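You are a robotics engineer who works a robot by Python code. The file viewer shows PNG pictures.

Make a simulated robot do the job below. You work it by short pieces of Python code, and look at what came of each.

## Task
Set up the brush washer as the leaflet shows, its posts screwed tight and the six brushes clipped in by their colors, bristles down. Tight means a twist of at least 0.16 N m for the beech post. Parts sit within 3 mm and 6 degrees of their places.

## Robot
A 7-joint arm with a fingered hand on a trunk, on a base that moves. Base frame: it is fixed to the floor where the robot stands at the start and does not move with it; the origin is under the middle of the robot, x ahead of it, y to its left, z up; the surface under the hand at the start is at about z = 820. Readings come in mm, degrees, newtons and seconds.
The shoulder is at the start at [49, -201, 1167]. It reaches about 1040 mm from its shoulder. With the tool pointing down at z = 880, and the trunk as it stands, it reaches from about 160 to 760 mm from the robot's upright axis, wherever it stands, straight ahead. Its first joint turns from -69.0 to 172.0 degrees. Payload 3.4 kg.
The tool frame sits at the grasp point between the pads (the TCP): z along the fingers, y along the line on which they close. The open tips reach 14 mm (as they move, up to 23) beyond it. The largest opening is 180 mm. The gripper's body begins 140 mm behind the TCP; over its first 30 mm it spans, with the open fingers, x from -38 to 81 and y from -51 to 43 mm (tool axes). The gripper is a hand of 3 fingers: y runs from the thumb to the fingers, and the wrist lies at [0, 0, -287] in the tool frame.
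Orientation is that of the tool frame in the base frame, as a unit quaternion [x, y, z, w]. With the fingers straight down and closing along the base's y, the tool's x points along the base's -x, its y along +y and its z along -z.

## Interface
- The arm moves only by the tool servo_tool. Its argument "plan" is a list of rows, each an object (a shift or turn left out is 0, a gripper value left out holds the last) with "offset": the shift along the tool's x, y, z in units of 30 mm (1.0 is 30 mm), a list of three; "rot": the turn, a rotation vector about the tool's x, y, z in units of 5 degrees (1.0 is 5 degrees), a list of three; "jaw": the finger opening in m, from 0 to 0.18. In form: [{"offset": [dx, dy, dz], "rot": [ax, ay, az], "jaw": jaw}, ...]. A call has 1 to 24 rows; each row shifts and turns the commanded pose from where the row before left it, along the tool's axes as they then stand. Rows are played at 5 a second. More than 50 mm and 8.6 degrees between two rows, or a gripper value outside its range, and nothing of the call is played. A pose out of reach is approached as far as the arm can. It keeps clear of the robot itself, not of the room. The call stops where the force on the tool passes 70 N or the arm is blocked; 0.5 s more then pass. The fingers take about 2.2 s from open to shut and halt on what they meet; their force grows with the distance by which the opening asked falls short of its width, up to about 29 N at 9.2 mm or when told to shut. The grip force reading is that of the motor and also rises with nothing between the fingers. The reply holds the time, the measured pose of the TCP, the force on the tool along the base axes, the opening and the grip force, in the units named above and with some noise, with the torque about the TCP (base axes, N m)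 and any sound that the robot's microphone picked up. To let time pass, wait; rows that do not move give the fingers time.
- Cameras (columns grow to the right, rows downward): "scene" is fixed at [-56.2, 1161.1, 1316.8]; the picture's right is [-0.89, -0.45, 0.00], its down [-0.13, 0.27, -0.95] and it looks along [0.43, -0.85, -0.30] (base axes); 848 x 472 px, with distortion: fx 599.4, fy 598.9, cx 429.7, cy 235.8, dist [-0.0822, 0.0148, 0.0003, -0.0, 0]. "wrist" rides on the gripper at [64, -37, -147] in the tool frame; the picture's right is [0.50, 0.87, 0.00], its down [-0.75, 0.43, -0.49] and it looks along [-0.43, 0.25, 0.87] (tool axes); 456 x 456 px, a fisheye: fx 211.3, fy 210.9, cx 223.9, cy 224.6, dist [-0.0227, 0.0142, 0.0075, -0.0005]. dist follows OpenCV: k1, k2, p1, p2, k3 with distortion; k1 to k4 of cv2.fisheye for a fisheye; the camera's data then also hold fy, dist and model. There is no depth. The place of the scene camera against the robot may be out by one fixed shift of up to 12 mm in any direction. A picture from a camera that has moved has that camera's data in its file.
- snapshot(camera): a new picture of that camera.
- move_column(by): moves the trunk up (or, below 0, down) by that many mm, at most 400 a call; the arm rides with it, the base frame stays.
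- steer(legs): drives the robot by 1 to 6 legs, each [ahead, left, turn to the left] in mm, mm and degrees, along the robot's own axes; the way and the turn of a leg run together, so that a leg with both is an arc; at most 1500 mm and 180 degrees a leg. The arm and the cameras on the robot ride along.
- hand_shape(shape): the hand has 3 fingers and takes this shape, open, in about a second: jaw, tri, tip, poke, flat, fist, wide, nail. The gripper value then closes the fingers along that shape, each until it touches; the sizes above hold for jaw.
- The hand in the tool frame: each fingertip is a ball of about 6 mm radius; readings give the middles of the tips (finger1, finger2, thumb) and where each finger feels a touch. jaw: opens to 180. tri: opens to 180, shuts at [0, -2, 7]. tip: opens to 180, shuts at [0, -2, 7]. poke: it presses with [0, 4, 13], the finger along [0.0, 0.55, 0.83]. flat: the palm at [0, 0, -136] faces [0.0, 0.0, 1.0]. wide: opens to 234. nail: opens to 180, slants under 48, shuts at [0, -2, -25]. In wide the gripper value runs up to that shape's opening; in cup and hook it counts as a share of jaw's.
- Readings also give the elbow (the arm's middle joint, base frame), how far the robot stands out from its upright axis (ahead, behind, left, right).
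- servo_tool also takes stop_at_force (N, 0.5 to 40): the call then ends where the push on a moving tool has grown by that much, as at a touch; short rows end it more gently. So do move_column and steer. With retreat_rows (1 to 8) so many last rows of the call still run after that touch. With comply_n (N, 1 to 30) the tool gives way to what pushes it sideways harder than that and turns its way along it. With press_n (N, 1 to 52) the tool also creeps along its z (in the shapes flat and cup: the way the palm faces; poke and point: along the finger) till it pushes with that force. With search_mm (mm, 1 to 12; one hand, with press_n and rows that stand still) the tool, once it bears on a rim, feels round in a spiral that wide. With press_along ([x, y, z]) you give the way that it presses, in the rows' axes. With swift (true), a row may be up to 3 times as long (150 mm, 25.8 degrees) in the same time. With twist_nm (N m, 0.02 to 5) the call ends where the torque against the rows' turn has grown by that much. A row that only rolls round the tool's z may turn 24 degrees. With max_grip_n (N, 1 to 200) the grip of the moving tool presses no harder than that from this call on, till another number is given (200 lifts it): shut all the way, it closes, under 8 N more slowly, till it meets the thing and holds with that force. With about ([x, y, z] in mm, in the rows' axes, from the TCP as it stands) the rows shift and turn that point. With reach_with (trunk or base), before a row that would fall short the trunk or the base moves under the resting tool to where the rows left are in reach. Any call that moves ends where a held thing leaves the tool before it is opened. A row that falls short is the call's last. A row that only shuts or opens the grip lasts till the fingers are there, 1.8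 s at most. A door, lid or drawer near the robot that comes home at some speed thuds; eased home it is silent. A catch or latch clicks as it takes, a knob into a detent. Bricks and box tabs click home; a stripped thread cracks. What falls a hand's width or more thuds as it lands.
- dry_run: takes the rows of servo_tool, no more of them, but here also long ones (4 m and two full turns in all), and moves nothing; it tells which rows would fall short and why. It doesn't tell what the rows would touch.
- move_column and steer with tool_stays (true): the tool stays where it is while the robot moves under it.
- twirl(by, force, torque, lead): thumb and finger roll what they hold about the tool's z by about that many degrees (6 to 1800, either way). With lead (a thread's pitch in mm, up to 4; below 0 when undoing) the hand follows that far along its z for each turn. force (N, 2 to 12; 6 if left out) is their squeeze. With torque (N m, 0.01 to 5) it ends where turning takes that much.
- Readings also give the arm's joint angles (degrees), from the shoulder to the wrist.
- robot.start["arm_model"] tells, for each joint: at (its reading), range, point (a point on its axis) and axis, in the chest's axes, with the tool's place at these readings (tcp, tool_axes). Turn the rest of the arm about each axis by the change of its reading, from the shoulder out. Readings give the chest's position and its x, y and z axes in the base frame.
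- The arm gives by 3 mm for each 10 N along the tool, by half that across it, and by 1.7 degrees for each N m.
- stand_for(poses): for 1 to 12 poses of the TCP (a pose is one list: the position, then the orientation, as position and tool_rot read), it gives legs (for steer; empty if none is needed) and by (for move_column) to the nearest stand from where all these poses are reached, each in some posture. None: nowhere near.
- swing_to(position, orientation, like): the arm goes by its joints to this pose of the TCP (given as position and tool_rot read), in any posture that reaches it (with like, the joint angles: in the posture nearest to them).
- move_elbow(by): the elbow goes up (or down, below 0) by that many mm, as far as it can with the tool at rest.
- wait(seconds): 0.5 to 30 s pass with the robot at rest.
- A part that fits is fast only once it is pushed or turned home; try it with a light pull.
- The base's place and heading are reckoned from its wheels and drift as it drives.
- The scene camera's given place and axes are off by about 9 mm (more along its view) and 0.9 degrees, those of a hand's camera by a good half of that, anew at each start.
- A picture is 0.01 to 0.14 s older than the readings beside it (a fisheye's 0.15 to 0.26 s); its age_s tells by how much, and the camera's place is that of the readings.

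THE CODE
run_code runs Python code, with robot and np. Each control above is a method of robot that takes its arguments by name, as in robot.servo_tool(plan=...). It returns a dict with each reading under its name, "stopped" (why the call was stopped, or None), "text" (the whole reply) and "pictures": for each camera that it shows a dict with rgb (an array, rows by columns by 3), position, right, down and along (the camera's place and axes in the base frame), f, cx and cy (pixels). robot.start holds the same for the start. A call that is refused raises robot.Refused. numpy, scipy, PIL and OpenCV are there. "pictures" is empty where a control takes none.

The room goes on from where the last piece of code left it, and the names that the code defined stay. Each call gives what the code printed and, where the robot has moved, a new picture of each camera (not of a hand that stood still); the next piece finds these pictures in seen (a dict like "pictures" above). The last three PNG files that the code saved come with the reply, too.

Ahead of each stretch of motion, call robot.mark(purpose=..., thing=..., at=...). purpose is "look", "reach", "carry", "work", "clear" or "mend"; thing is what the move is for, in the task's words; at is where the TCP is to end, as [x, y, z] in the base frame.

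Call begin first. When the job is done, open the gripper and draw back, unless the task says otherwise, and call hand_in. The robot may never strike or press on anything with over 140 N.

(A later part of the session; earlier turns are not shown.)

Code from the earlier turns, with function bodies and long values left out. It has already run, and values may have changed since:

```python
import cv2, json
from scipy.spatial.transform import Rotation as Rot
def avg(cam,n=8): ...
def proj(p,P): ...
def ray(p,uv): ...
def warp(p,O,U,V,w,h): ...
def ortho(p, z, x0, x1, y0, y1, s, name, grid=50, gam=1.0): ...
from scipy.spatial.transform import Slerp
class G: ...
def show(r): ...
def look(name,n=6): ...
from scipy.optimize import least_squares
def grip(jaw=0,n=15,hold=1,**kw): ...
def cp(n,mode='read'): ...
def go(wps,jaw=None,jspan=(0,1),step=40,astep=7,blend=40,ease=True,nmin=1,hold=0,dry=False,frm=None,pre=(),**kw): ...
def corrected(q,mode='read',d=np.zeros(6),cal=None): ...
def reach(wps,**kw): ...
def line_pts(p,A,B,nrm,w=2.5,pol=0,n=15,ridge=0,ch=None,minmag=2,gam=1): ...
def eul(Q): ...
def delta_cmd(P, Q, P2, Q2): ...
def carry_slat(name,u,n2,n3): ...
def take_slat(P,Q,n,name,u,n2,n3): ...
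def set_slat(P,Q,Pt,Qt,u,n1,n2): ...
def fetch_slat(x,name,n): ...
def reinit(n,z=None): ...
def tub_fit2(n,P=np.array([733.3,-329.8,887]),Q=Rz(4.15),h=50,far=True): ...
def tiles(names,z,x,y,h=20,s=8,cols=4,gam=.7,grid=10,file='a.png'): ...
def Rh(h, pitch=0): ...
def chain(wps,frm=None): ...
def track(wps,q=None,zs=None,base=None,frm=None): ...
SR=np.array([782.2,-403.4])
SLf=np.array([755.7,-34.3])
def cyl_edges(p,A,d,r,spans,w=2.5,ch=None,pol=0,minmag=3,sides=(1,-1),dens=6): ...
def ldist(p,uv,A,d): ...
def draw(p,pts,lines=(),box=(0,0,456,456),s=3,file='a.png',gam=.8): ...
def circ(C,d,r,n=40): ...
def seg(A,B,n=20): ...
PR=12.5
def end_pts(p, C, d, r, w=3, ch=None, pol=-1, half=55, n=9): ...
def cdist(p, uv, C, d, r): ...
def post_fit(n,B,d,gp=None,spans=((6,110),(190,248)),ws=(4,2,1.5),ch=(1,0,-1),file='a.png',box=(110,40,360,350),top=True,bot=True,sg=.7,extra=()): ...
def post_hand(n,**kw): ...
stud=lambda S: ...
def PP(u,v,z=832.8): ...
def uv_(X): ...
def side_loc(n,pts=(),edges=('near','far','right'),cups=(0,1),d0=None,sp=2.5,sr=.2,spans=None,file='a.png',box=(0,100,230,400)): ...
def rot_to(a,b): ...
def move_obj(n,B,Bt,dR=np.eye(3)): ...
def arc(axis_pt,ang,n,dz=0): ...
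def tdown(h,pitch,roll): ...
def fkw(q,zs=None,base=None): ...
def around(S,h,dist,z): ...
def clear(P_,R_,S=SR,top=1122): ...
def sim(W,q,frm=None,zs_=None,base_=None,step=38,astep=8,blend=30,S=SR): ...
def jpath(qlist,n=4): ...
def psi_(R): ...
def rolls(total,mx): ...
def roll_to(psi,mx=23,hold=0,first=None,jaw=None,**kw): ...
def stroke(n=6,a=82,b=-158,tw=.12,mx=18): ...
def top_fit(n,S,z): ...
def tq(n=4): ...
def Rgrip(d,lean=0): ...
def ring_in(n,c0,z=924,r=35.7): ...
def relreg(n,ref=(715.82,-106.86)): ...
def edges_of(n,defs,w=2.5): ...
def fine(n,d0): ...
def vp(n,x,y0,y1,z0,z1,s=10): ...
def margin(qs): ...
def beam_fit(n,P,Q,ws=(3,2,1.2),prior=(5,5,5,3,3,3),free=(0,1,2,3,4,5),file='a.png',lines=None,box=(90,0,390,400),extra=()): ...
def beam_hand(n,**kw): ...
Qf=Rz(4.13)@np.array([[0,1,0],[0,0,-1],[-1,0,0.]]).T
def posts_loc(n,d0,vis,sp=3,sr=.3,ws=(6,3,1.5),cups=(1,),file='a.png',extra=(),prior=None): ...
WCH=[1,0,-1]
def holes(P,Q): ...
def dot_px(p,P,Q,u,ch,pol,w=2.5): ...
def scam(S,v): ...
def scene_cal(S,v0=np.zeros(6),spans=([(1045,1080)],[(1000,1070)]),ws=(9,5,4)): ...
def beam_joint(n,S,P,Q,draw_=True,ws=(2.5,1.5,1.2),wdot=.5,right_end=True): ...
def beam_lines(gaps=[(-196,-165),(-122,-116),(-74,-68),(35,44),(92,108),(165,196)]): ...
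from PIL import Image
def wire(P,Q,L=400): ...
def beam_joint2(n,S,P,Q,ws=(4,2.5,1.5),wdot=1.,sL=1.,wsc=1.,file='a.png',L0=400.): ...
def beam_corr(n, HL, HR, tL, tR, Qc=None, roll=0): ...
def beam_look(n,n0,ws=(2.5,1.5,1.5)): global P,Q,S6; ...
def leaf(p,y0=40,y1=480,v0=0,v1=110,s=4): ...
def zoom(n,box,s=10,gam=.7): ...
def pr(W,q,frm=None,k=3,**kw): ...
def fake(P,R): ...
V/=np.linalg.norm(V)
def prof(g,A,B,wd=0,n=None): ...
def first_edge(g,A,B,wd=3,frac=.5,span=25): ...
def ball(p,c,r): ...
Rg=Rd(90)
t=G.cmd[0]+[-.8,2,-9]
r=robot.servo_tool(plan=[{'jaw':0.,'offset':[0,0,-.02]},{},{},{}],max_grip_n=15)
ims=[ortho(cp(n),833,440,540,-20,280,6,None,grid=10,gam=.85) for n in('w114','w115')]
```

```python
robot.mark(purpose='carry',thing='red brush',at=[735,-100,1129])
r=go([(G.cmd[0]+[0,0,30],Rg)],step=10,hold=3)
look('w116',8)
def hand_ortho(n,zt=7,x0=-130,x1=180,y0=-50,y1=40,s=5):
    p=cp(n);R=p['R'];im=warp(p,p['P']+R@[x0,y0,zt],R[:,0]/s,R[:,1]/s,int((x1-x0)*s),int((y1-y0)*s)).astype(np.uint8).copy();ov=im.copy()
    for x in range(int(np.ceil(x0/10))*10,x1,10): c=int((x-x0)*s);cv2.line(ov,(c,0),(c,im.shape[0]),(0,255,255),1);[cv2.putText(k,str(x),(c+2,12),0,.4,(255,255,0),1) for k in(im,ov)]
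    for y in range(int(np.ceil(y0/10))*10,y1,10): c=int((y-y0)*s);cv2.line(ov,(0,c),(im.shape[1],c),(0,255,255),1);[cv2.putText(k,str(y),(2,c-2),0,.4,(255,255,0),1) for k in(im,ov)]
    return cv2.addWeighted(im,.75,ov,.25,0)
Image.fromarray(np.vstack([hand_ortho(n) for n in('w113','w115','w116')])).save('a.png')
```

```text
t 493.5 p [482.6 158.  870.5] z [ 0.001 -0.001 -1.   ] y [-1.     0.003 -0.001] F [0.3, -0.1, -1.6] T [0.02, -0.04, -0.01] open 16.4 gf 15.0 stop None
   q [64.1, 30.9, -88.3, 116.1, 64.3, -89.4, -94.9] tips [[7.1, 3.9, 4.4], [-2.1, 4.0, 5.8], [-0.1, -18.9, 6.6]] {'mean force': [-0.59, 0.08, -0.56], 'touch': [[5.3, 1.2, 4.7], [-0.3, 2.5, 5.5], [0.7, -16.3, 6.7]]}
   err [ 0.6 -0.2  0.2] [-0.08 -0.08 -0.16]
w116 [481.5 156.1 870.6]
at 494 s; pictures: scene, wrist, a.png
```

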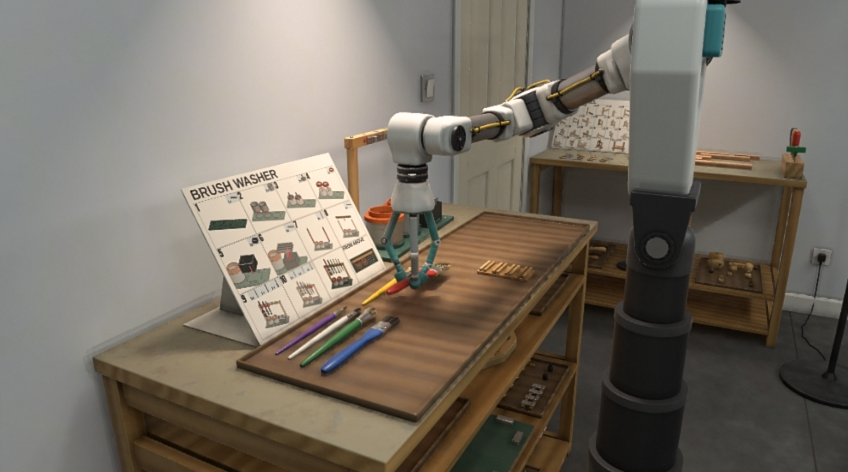

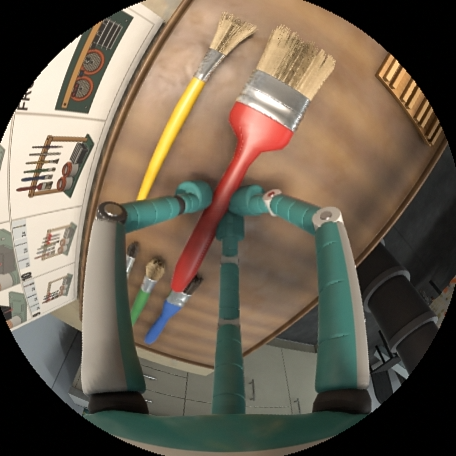

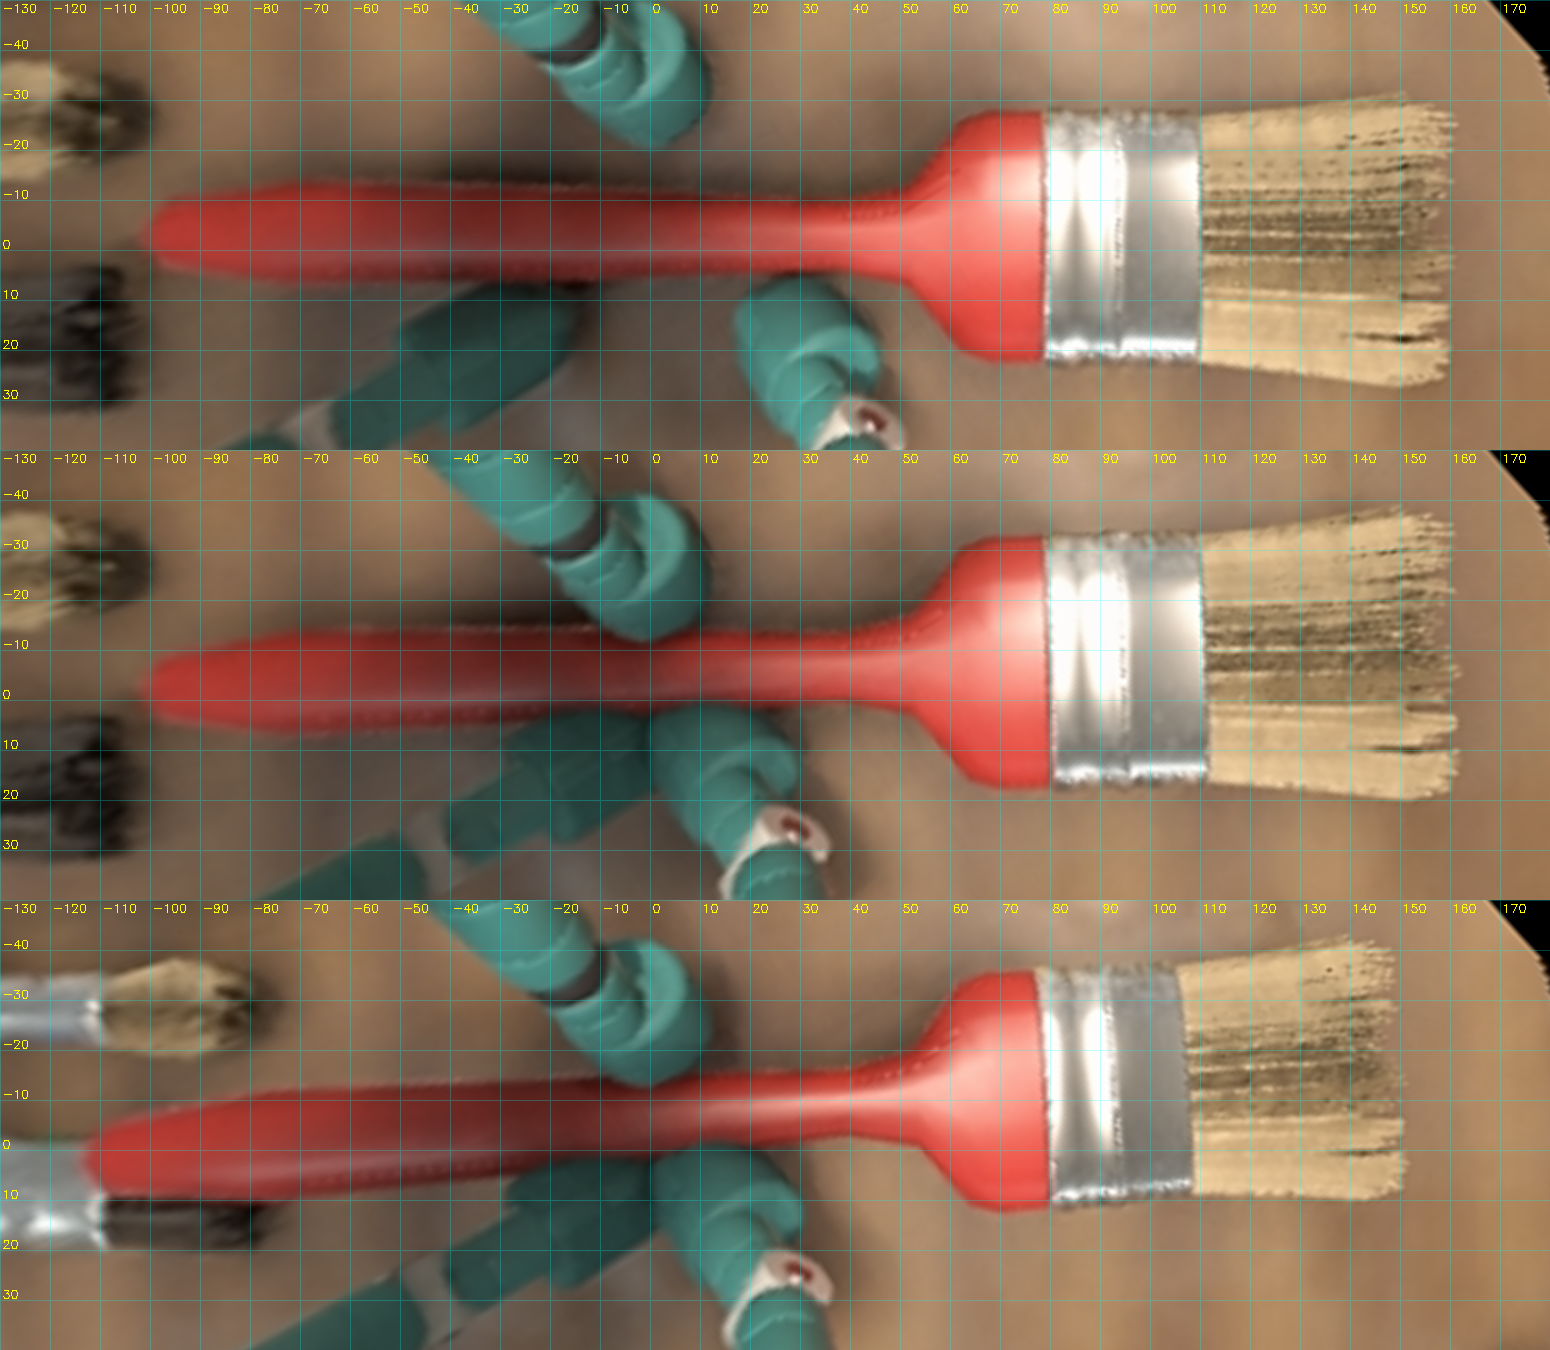

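```python
HB=4.11;nB=np.array([np.cos(np.radians(HB)),np.sin(np.radians(HB)),0]);uB=np.array([-nB[1],nB[0],0]);CB=np.r_[(np.array(SLf)+np.array(SR))/2,1098.8]
print(CB,np.degrees(np.arctan2(SR[0]-SLf[0],SLf[1]-SR[1])))
UC=dict(red=127.3,blue=60.5,green=9,yellow=-47.5,white=-99,purple=-145)
def clipP(c,d=21): return CB+uB*UC[c]-nB*d
def leafdist(X):
    nrm=np.array([-257,0,155.]);nrm/=np.linalg.norm(nrm);rel=X-np.array([615,0,823.]);v=np.clip(rel@V,0,305);y=np.clip(X[1],40,470)
    return np.linalg.norm(X-(np.array([615,y,823.])+V*v))
def carry_check(W,ends=((162,-14,22),(-102,-2,-4)),frm=None,q=None,**kw):
    ps,qs,e=sim(W,np.array(G.last['joint angles']) if q is None else q,frm=frm,**kw)
    for a,qq in zip(ps,qs[1:]):
        E=[a[0]+a[1]@np.array(x,float) for x in ends];print(a[0].round(),E[0].round(),E[1].round(),'leaf',[round(leafdist(x)) for x in [a[0]]+E],qq.round())
    print('err',round(e,2),margin(qs));return qs[-1]
Rp=tdown(HB,0,180);print(Rp.round(2))
pre=clipP('red',21+38)+[0,0,30]-Rp@[0,-7,6.5]-[4,7.3,.3];print(pre)
def mid(R1,R2,f): return Slerp([0,1],Rot.from_matrix([R1,R2]))(f).as_matrix()
W=[((520,110,985),mid(Rg,Rp,.3)),((640,-60,1125),mid(Rg,Rp,.85)),(pre,Rp)]
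carry_check(W,step=32,astep=7)
print(reach(W))
```

```text
[ 768.95 -218.85 1098.8 ] 4.106576362604288
[[ 0.   -0.07  1.  ]
 [-0.    1.    0.07]
 [-1.   -0.    0.  ]]
[ 689.99296065  -96.88986596 1128.5       ]
[486. 153. 882.] [495.  -8. 854.] [491. 255. 890.] leaf [142, 133, 141] [ 64.  33. -87. 118.  63. -87. -94.]
[493. 144. 904.] [494. -15. 865.] [504. 244. 920.] leaf [146, 140, 145] [ 63.  38. -85. 123.  60. -85. -90.]
[500. 135. 926.] [494. -21. 875.] [517. 233. 949.] leaf [151, 146, 149] [ 62.  43. -83. 127.  57. -82. -87.]
[507. 126. 947.] [494. -26. 886.] [528. 221. 979.] leaf [156, 151, 155] [ 61.  47. -81. 131.  54. -79. -84.]
[515. 117. 969.] [496. -29. 896.] [ 539.  207. 1008.] leaf [161, 155, 160] [ 59.  51. -79. 135.  50. -75. -80.]
[524. 104. 988.] [501. -34. 903.] [ 552.  190. 1035.] leaf [163, 158, 164] [ 57.  55. -77. 137.  45. -71. -77.]
[ 536.   88. 1003.] [510. -43. 908.] [ 565.  168. 1058.] leaf [161, 157, 164] [ 54.  59. -75. 138.  41. -66. -73.]
[ 548.   71. 1018.] [521. -52. 911.] [ 579.  145. 1080.] leaf [158, 156, 164] [ 51.  63. -73. 139.  35. -60. -69.]
[ 560.   53. 1032.] [533. -59. 916.] [ 591.  121. 1102.] leaf [155, 155, 164] [ 48.  67. -71. 139.  29. -55. -64.]
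[ 573.   35. 1046.] [546. -67. 921.] [ 603.   96. 1123.] leaf [152, 153, 165] [ 44.  70. -69. 138.  22. -49. -58.]
[ 585.   18. 1061.] [560. -73. 927.] [ 614.   71. 1143.] leaf [150, 151, 166] [ 39.  72. -66. 137.  14. -44. -50.]
[ 597.    0. 1075.] [576. -80. 934.] [ 624.   45. 1163.] leaf [151, 150, 168] [ 34.  73. -63. 135.   5. -40. -41.]
[ 610.  -17. 1090.] [593. -86. 942.] [ 633.   20. 1182.] leaf [153, 149, 171] [ 29.  74. -58. 132.  -5. -37. -30.]
[ 622.  -35. 1104.] [611. -92. 951.] [ 642.   -6. 1200.] leaf [158, 149, 181] [ 24.  73. -53. 130. -14. -35. -20.]
[ 635.  -52. 1118.] [631. -97. 960.] [ 650.  -31. 1216.] leaf [163, 149, 194] [ 19.  72. -48. 127. -23. -35. -11.]
[ 651.  -67. 1125.] [ 655. -102.  965.] [ 660.  -54. 1226.] leaf [165, 147, 204] [ 15.  68. -43. 123. -30. -35.  -4.]
[ 669.  -82. 1127.] [ 682. -105.  965.] [ 673.  -76. 1229.] leaf [164, 146, 211] [ 13.  62. -39. 118. -38. -34.   2.]
[ 683.  -92. 1128.] [ 703. -108.  966.] [ 682.  -92. 1230.] leaf [165, 148, 217] [ 11.  58. -36. 114. -43. -34.   6.]
[ 690.  -97. 1128.] [ 713. -109.  966.] [ 686.  -99. 1230.] leaf [166, 150, 220] [ 11.  56. -35. 112. -45. -34.   7.]
err 0.3 [ 77.  54.  59.   5. 100.  26.  77.]
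True
at 494 s; pictures: scene, wrist
```

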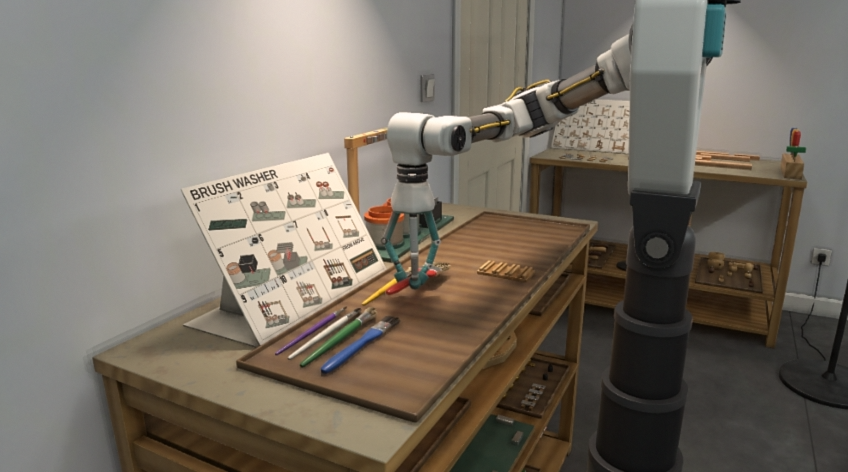

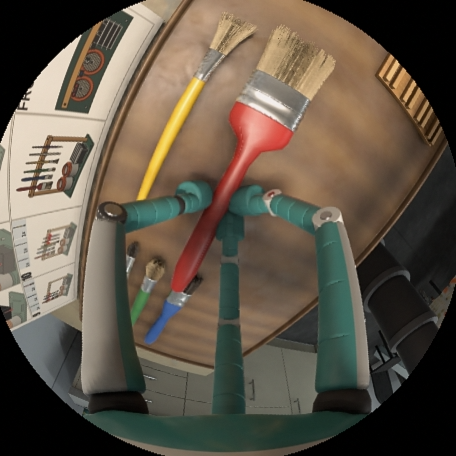

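```python
W=[((535,105,985),mid(Rg,Rp,.3)),((650,-62,1125),mid(Rg,Rp,.85)),(pre,Rp)]
assert reach(W)
r=go(W,step=28,astep=6,hold=4)
look('w117',12);S8=avg('scene',12)
a=cv2.resize(S8['rgb'][70:230,320:460].astype(np.float32),None,fx=8,fy=8,interpolation=cv2.INTER_LANCZOS4);Image.fromarray(np.clip(a,0,255).astype(np.uint8)).save('b.png')
Image.fromarray(cv2.resize(G.pics['w117']['rgb'].astype(np.uint8),None,fx=3,fy=3,interpolation=cv2.INTER_CUBIC)).save('a.png')
Image.fromarray(hand_ortho('w117',y0=-70,y1=60)).save('c.png')
```

```text
t 499.5 p [ 688.3  -96.8 1130.3] z [0.998 0.064 0.004] y [-0.064  0.998 -0.002] F [0.7, -0.1, -0.7] T [0.02, 0.02, -0.01] open 16.3 gf 14.7 stop None
   q [9.8, 54.4, -32.8, 114.2, -43.8, -34.6, 3.6] tips [[7.6, 3.4, 6.2], [-0.6, 3.6, 6.5], [-0.1, -20.3, 6.8]] {'mean force': [-0.22, 0.0, -0.2], 'touch': [[5.9, -0.6, 6.2], [-1.0, -0.2, 5.9], [0.1, -16.3, 7.1]]}
   err [-1.7  0.1  1.8] [-0.07 -0.25 -0.46]
w117 [ 687.3  -97.4 1130.2]
at 500 s; pictures: scene, wrist, b.png, a.png, c.png
```

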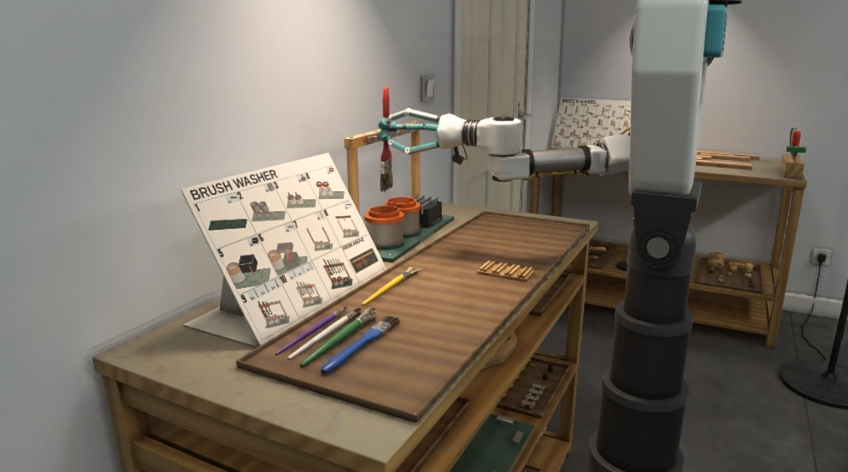

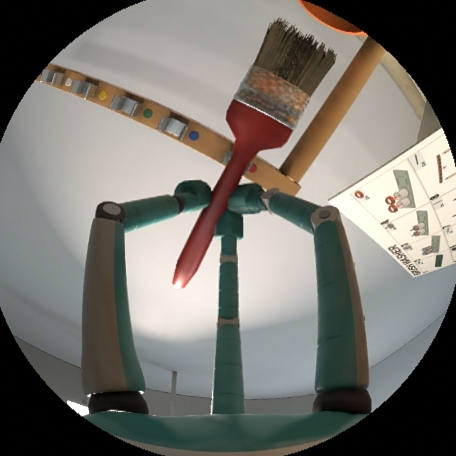

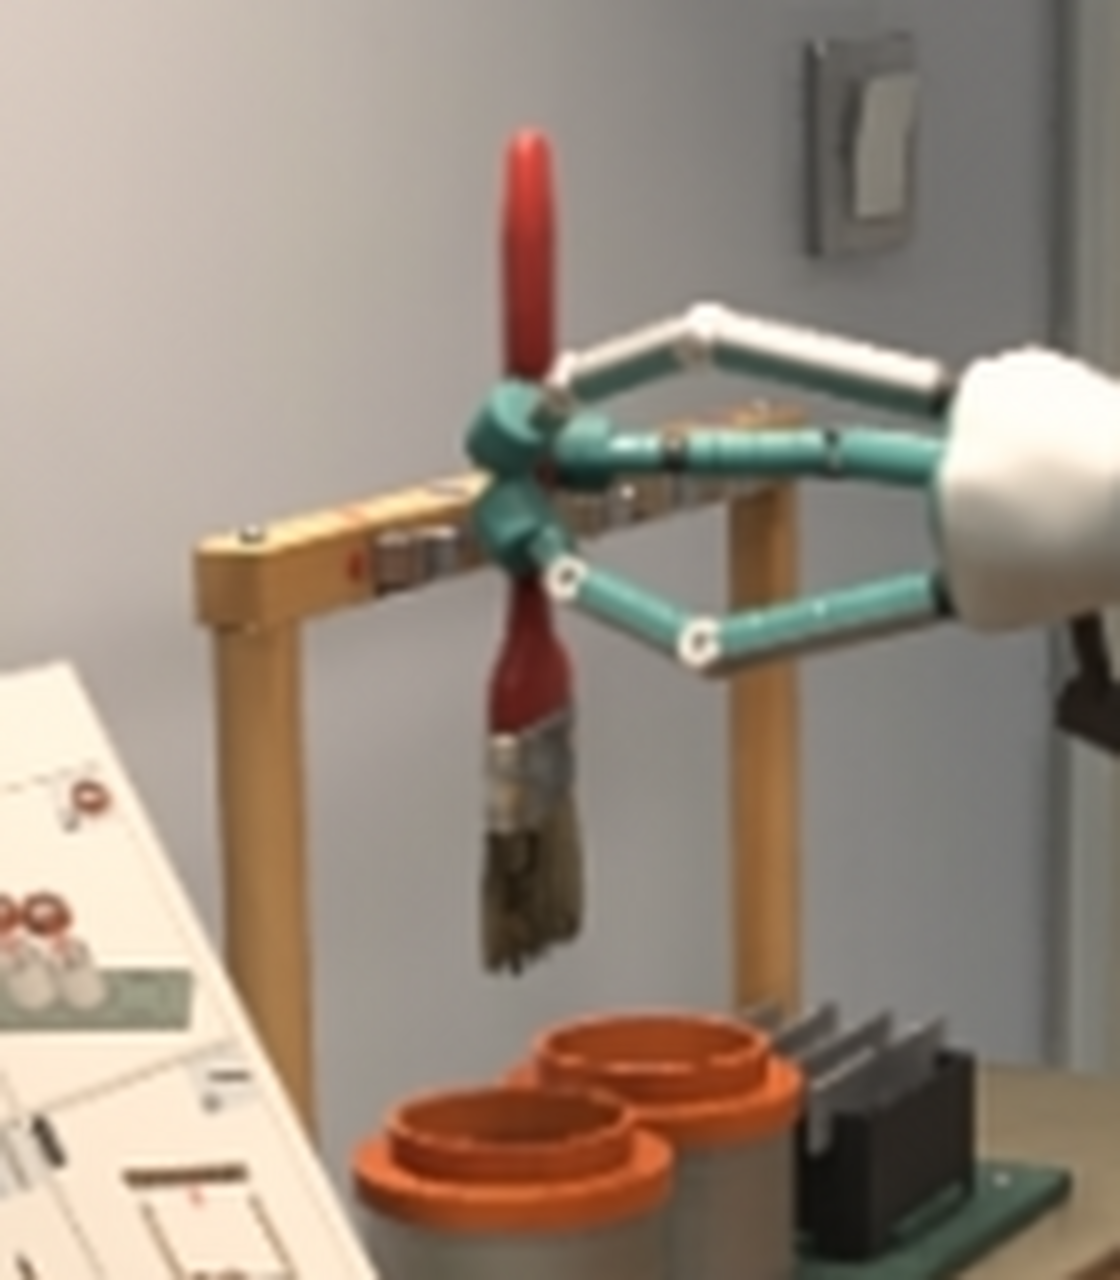

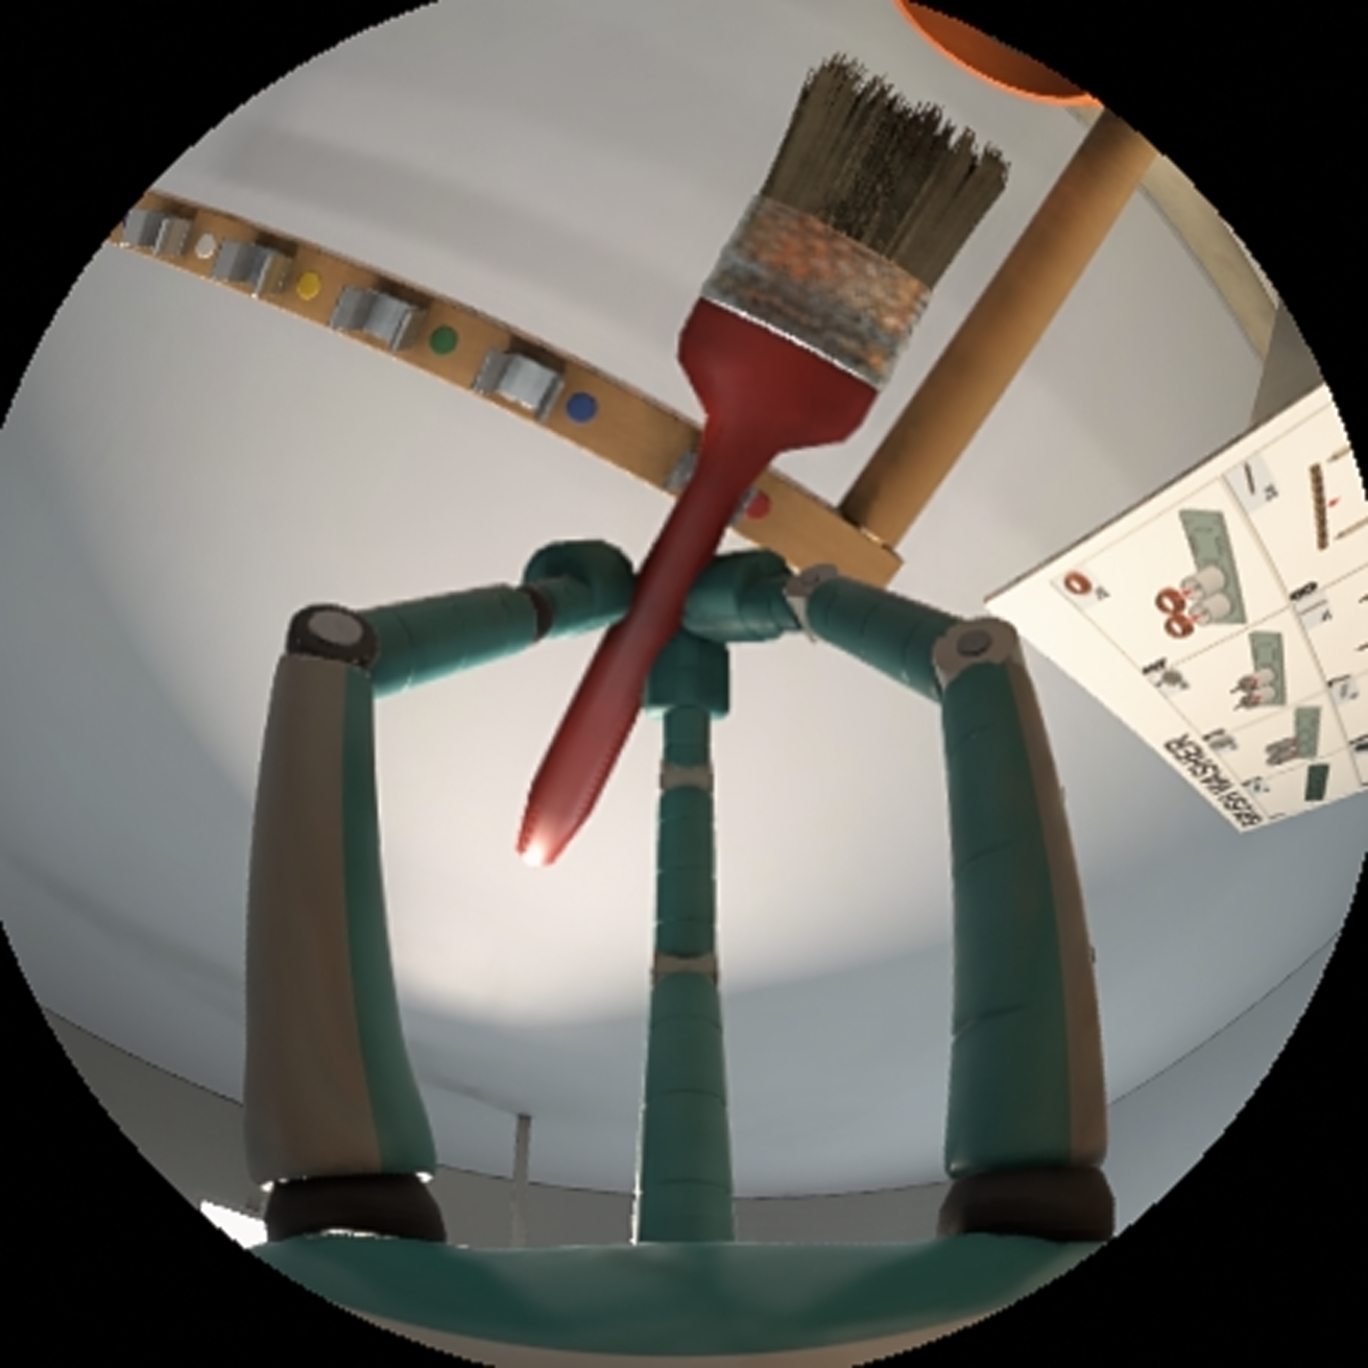

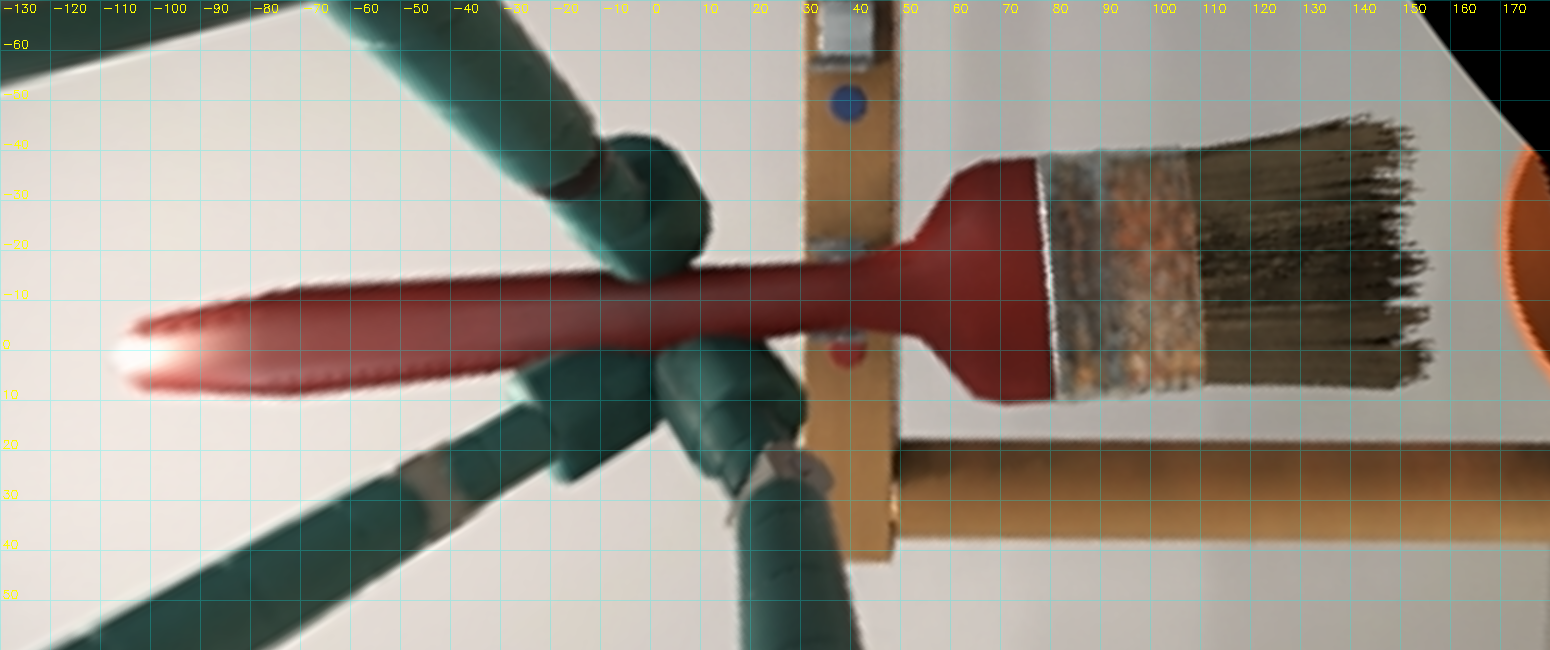

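```python
ZU=np.array([0,0,1.])
QB=np.array([uB,-ZU,-nB]).T;print(np.linalg.det(QB),np.degrees(Rot.from_matrix(QB@Qf.T).as_rotvec()))
DOT={'yellow':-30.3,'white':-83,'purple':-128.9};DCH={'red':([1,-1,0],-1),'blue':([-1,0,1],-1),'green':([-1,1,0],-1),'yellow':([0,1,-1],-1),'white':([0,0,1],-1),'purple':([-1,0,1],-1)}
def bp(u,d=11,z=0): return CB+uB*u-nB*d+ZU*z
def face(n,d=11,u0=-205,u1=205,z0=-25,z1=25,s=4.3,gam=.7):
    im=warp(cp(n),bp(u1,d,z1),-uB/s,-ZU/s,int((u1-u0)*s),int((z1-z0)*s));im=(255*(np.clip(im,0,255)/255.)**gam).astype(np.uint8).copy()
    for u in range(int(np.ceil(u0/10))*10,int(u1),10):
        c=int((u1-u)*s);cv2.line(im,(c,0),(c,12),(0,255,255),1);cv2.putText(im,str(u),(c-10,24),0,.35,(255,255,0),1)
    return im
def frame_loc(n,d0,gaps,dots,posts=(),ends=(),ws=(5,2.5,1.5),prior=(4,7.3,.3,-.1,.1,.1),sp=2.5,sr=.3,file='a.png',below=True):
    G.D[n]=np.array(d0,float);pr=np.array(prior,float)
    for w in ws:
        q=cp(n);Ls=[];E=[];Dt=[]
        for a,b in gaps:
            nn=max(2,int((b-a)/5))
            for A,B,nr,pol,ch in[(bp(a,11,12),bp(b,11,12),ZU,-1,WCH),(bp(a,-11 if below else 11,-12),bp(b,-11 if below else 11,-12),-ZU,-1,WCH)]:
                Ls+=[(x,A,B,nr) for x in line_pts(q,A,B,nr,w=w,pol=pol,n=nn,ch=ch,minmag=1.5)]
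        for sg in ends:
            A,B=bp(sg*200,11,-8),bp(sg*200,11,3);Ls+=[(x,A,B,uB*sg) for x in line_pts(q,A,B,uB*sg,w=w*1.3,pol=-1,n=5,ch=WCH,minmag=1.5)]
        for S,sp_ in posts:
            A=np.r_[S,0];E+=[(x,A) for x in cyl_edges(q,A,ZU,PR,sp_,w=w,ch=[1,0,-1],pol=-1,dens=10)]
        for c in dots:
            try:
                px,rel,rad,k=dot_px(q,CB,QB,DOT[c],*DCH[c],w=min(w+1,4))
                if k>15 and abs(rad-4.8)<1: Dt.append((px,bp(DOT[c])))
            except Exception as e: pass
        def res(d,raw=False):
            c=corrected(G.pics[n],'read',d[:6]);r=[]
            for x,A,B,nr in Ls:
                nn=np.cross(A-c['position'],B-c['position']);nn/=np.linalg.norm(nn);r.append(ray(c,x)@nn*np.sign(nn@nr)*211-d[6])
            r+=[(ldist(c,x,A,ZU)-PR)*211/np.linalg.norm(np.r_[A[:2],1050]-c['position'])-d[7] for x,A in E]
            for px,X in Dt: r+=list((proj(c,X)-px)*2)
            r=np.array(r)
            if raw: return r
            r=r/.25;return np.r_[np.sign(r)*np.sqrt(np.log1p(r*r))*.6,(d[:3]-pr[:3])/sp,(d[3:6]-pr[3:])/sr,d[6:]/.3]
        s=least_squares(res,np.r_[G.D[n],0,0]);G.D[n]=s.x[:6]
    rr=res(s.x,True);print(n,'D',s.x.round(2),len(Ls),len(E),len(Dt),'med',np.median(abs(rr)).round(2),'dots',(rr[len(Ls)+len(E):]/2).round(2))
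    G.pts=[e[0] for e in Ls+E+Dt]
    if file: draw(cp(n),G.pts,wire(CB,QB),s=3,file=file)
frame_loc('w117',[4,7.3,.3,-.1,.1,.1],[(-120,-114),(-74,-66),(-22,-10),(34,46),(88,104),(155,170)],['yellow','white'],posts=[(SLf,[(935,1075)])],ends=(1,))
for c,u in[('green',27),('blue',78),('red',145),('yellow',-30.3),('white',-83)]:
    print(c,dot_px(cp('w117'),CB,QB,u,*DCH[c],w=4)[1:])
Image.fromarray(np.vstack([face('w117'),face('w117',d=31),face('w110'),face('w110',d=31)])).save('b.png')
```

```text
1.0 [ 0.    0.   -0.02]
w117 D [ 3.95  5.91 -0.3  -0.01 -0.08  0.23 -0.09  0.04] 29 28 2 med 0.18 dots [-0.03 -0.06  0.11 -0.15]
green (array([27.24950197,  0.24661595, 11.        ]), np.float64(4.643880560990324), 24)
blue (array([78.86611812,  0.23081061, 11.        ]), np.float64(4.662410457741416), 24)
red (array([144.55167618,  -0.28334033,  11.        ]), np.float64(4.325131903002918), 19)
yellow (array([-30.29912615,  -0.06461057,  11.        ]), np.float64(4.813793196437792), 24)
white (array([-83.09487083,  -0.20327982,  11.        ]), np.float64(4.748976198143938), 24)
at 500 s; pictures: a.png, b.png
```

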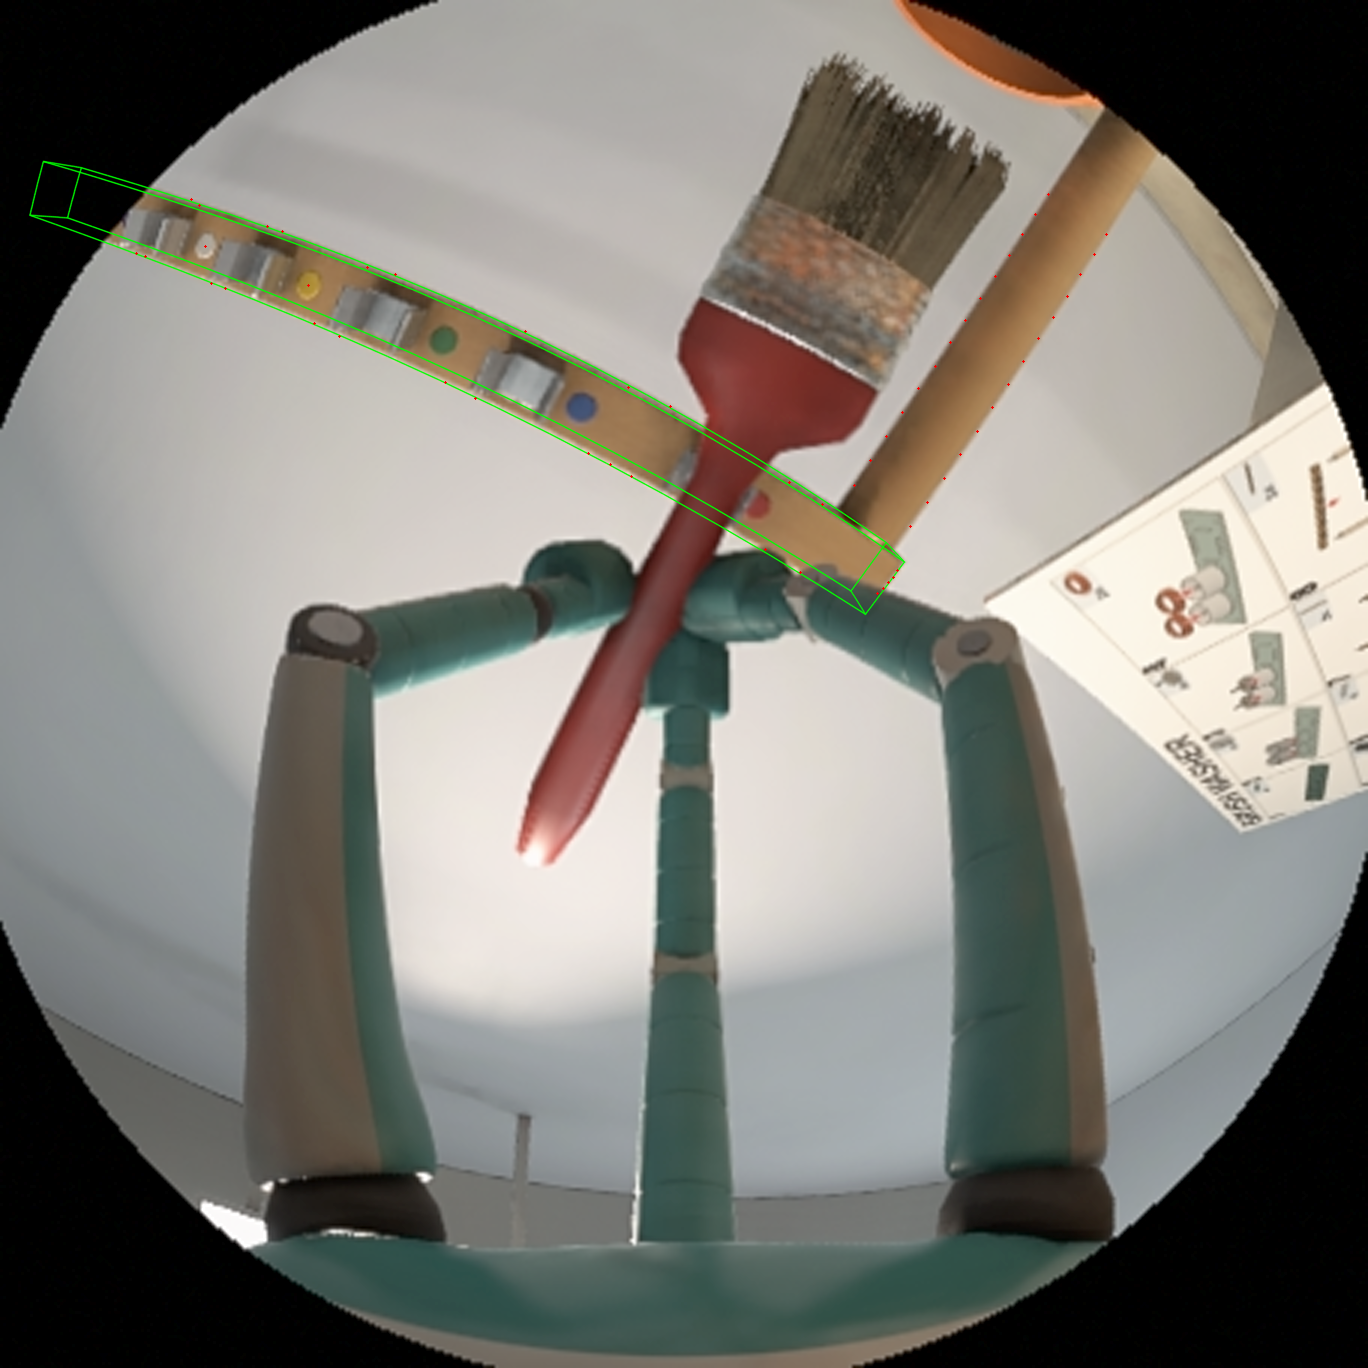

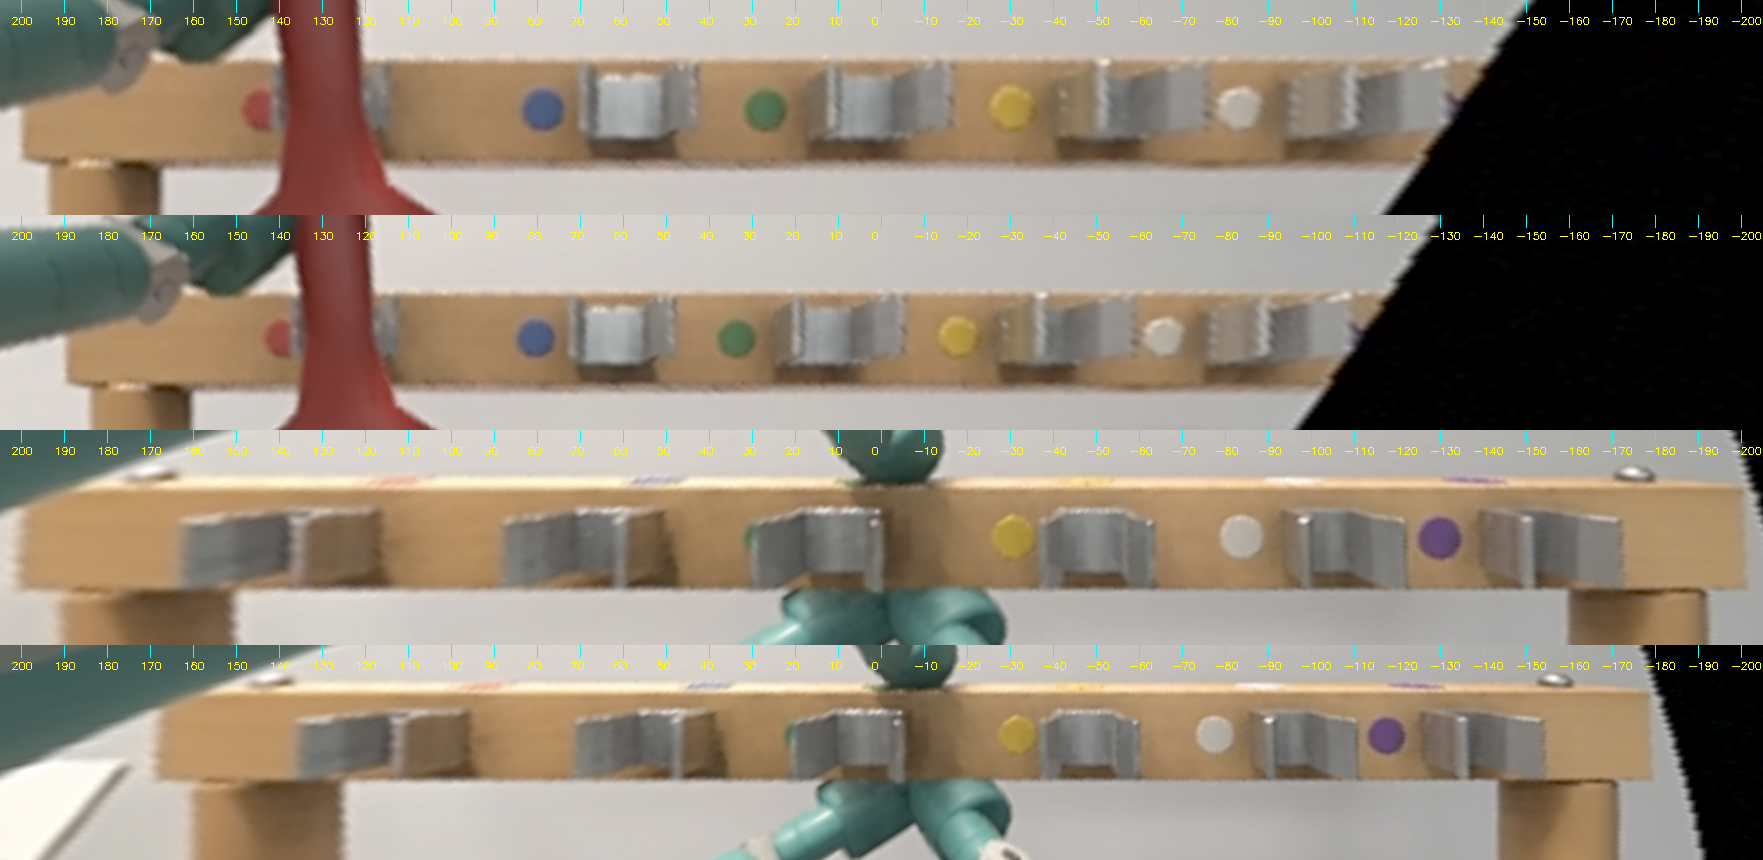

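```python
DOT.update(green=27.25,blue=78.87,red=144.9)
def bc(X): r=np.array(X)-CB;return np.array([r@uB,-r@nB,r[2]])
for n in('w117','w110'): print(n,bc(cp(n)['position']).round(1))
def face2(n,u,d=11,h=34,s=12):
    im=warp(cp(n),bp(u+h,d,16),-uB/s,-ZU/s,int(2*h*s),int(32*s));im=(255*(np.clip(im,0,255)/255.)**.8).astype(np.uint8).copy()
    for k in range(int(np.ceil((u-h)/2))*2,int(u+h),2):
        c=int((u+h-k)*s);cv2.line(im,(c,0),(c,18 if k%10==0 else 8),(0,0,255),1);cv2.line(im,(c,im.shape[0]),(c,im.shape[0]-(18 if k%10==0 else 8)),(0,0,255),1)
        if k%10==0: cv2.putText(im,str(k),(c-12,32),0,.5,(255,0,0),1)
    return im
Image.fromarray(np.vstack([np.hstack([face2('w117',u),face2('w110',u2)]) for u,u2 in[(128,138),(60,68),(4,12),(-55,-50)]])).save('a.png')
```

```text
w117 [ 95.6 214.1 -32.4]
w110 [-37.5 160.   30.1]
at 500 s; pictures: a.png
```

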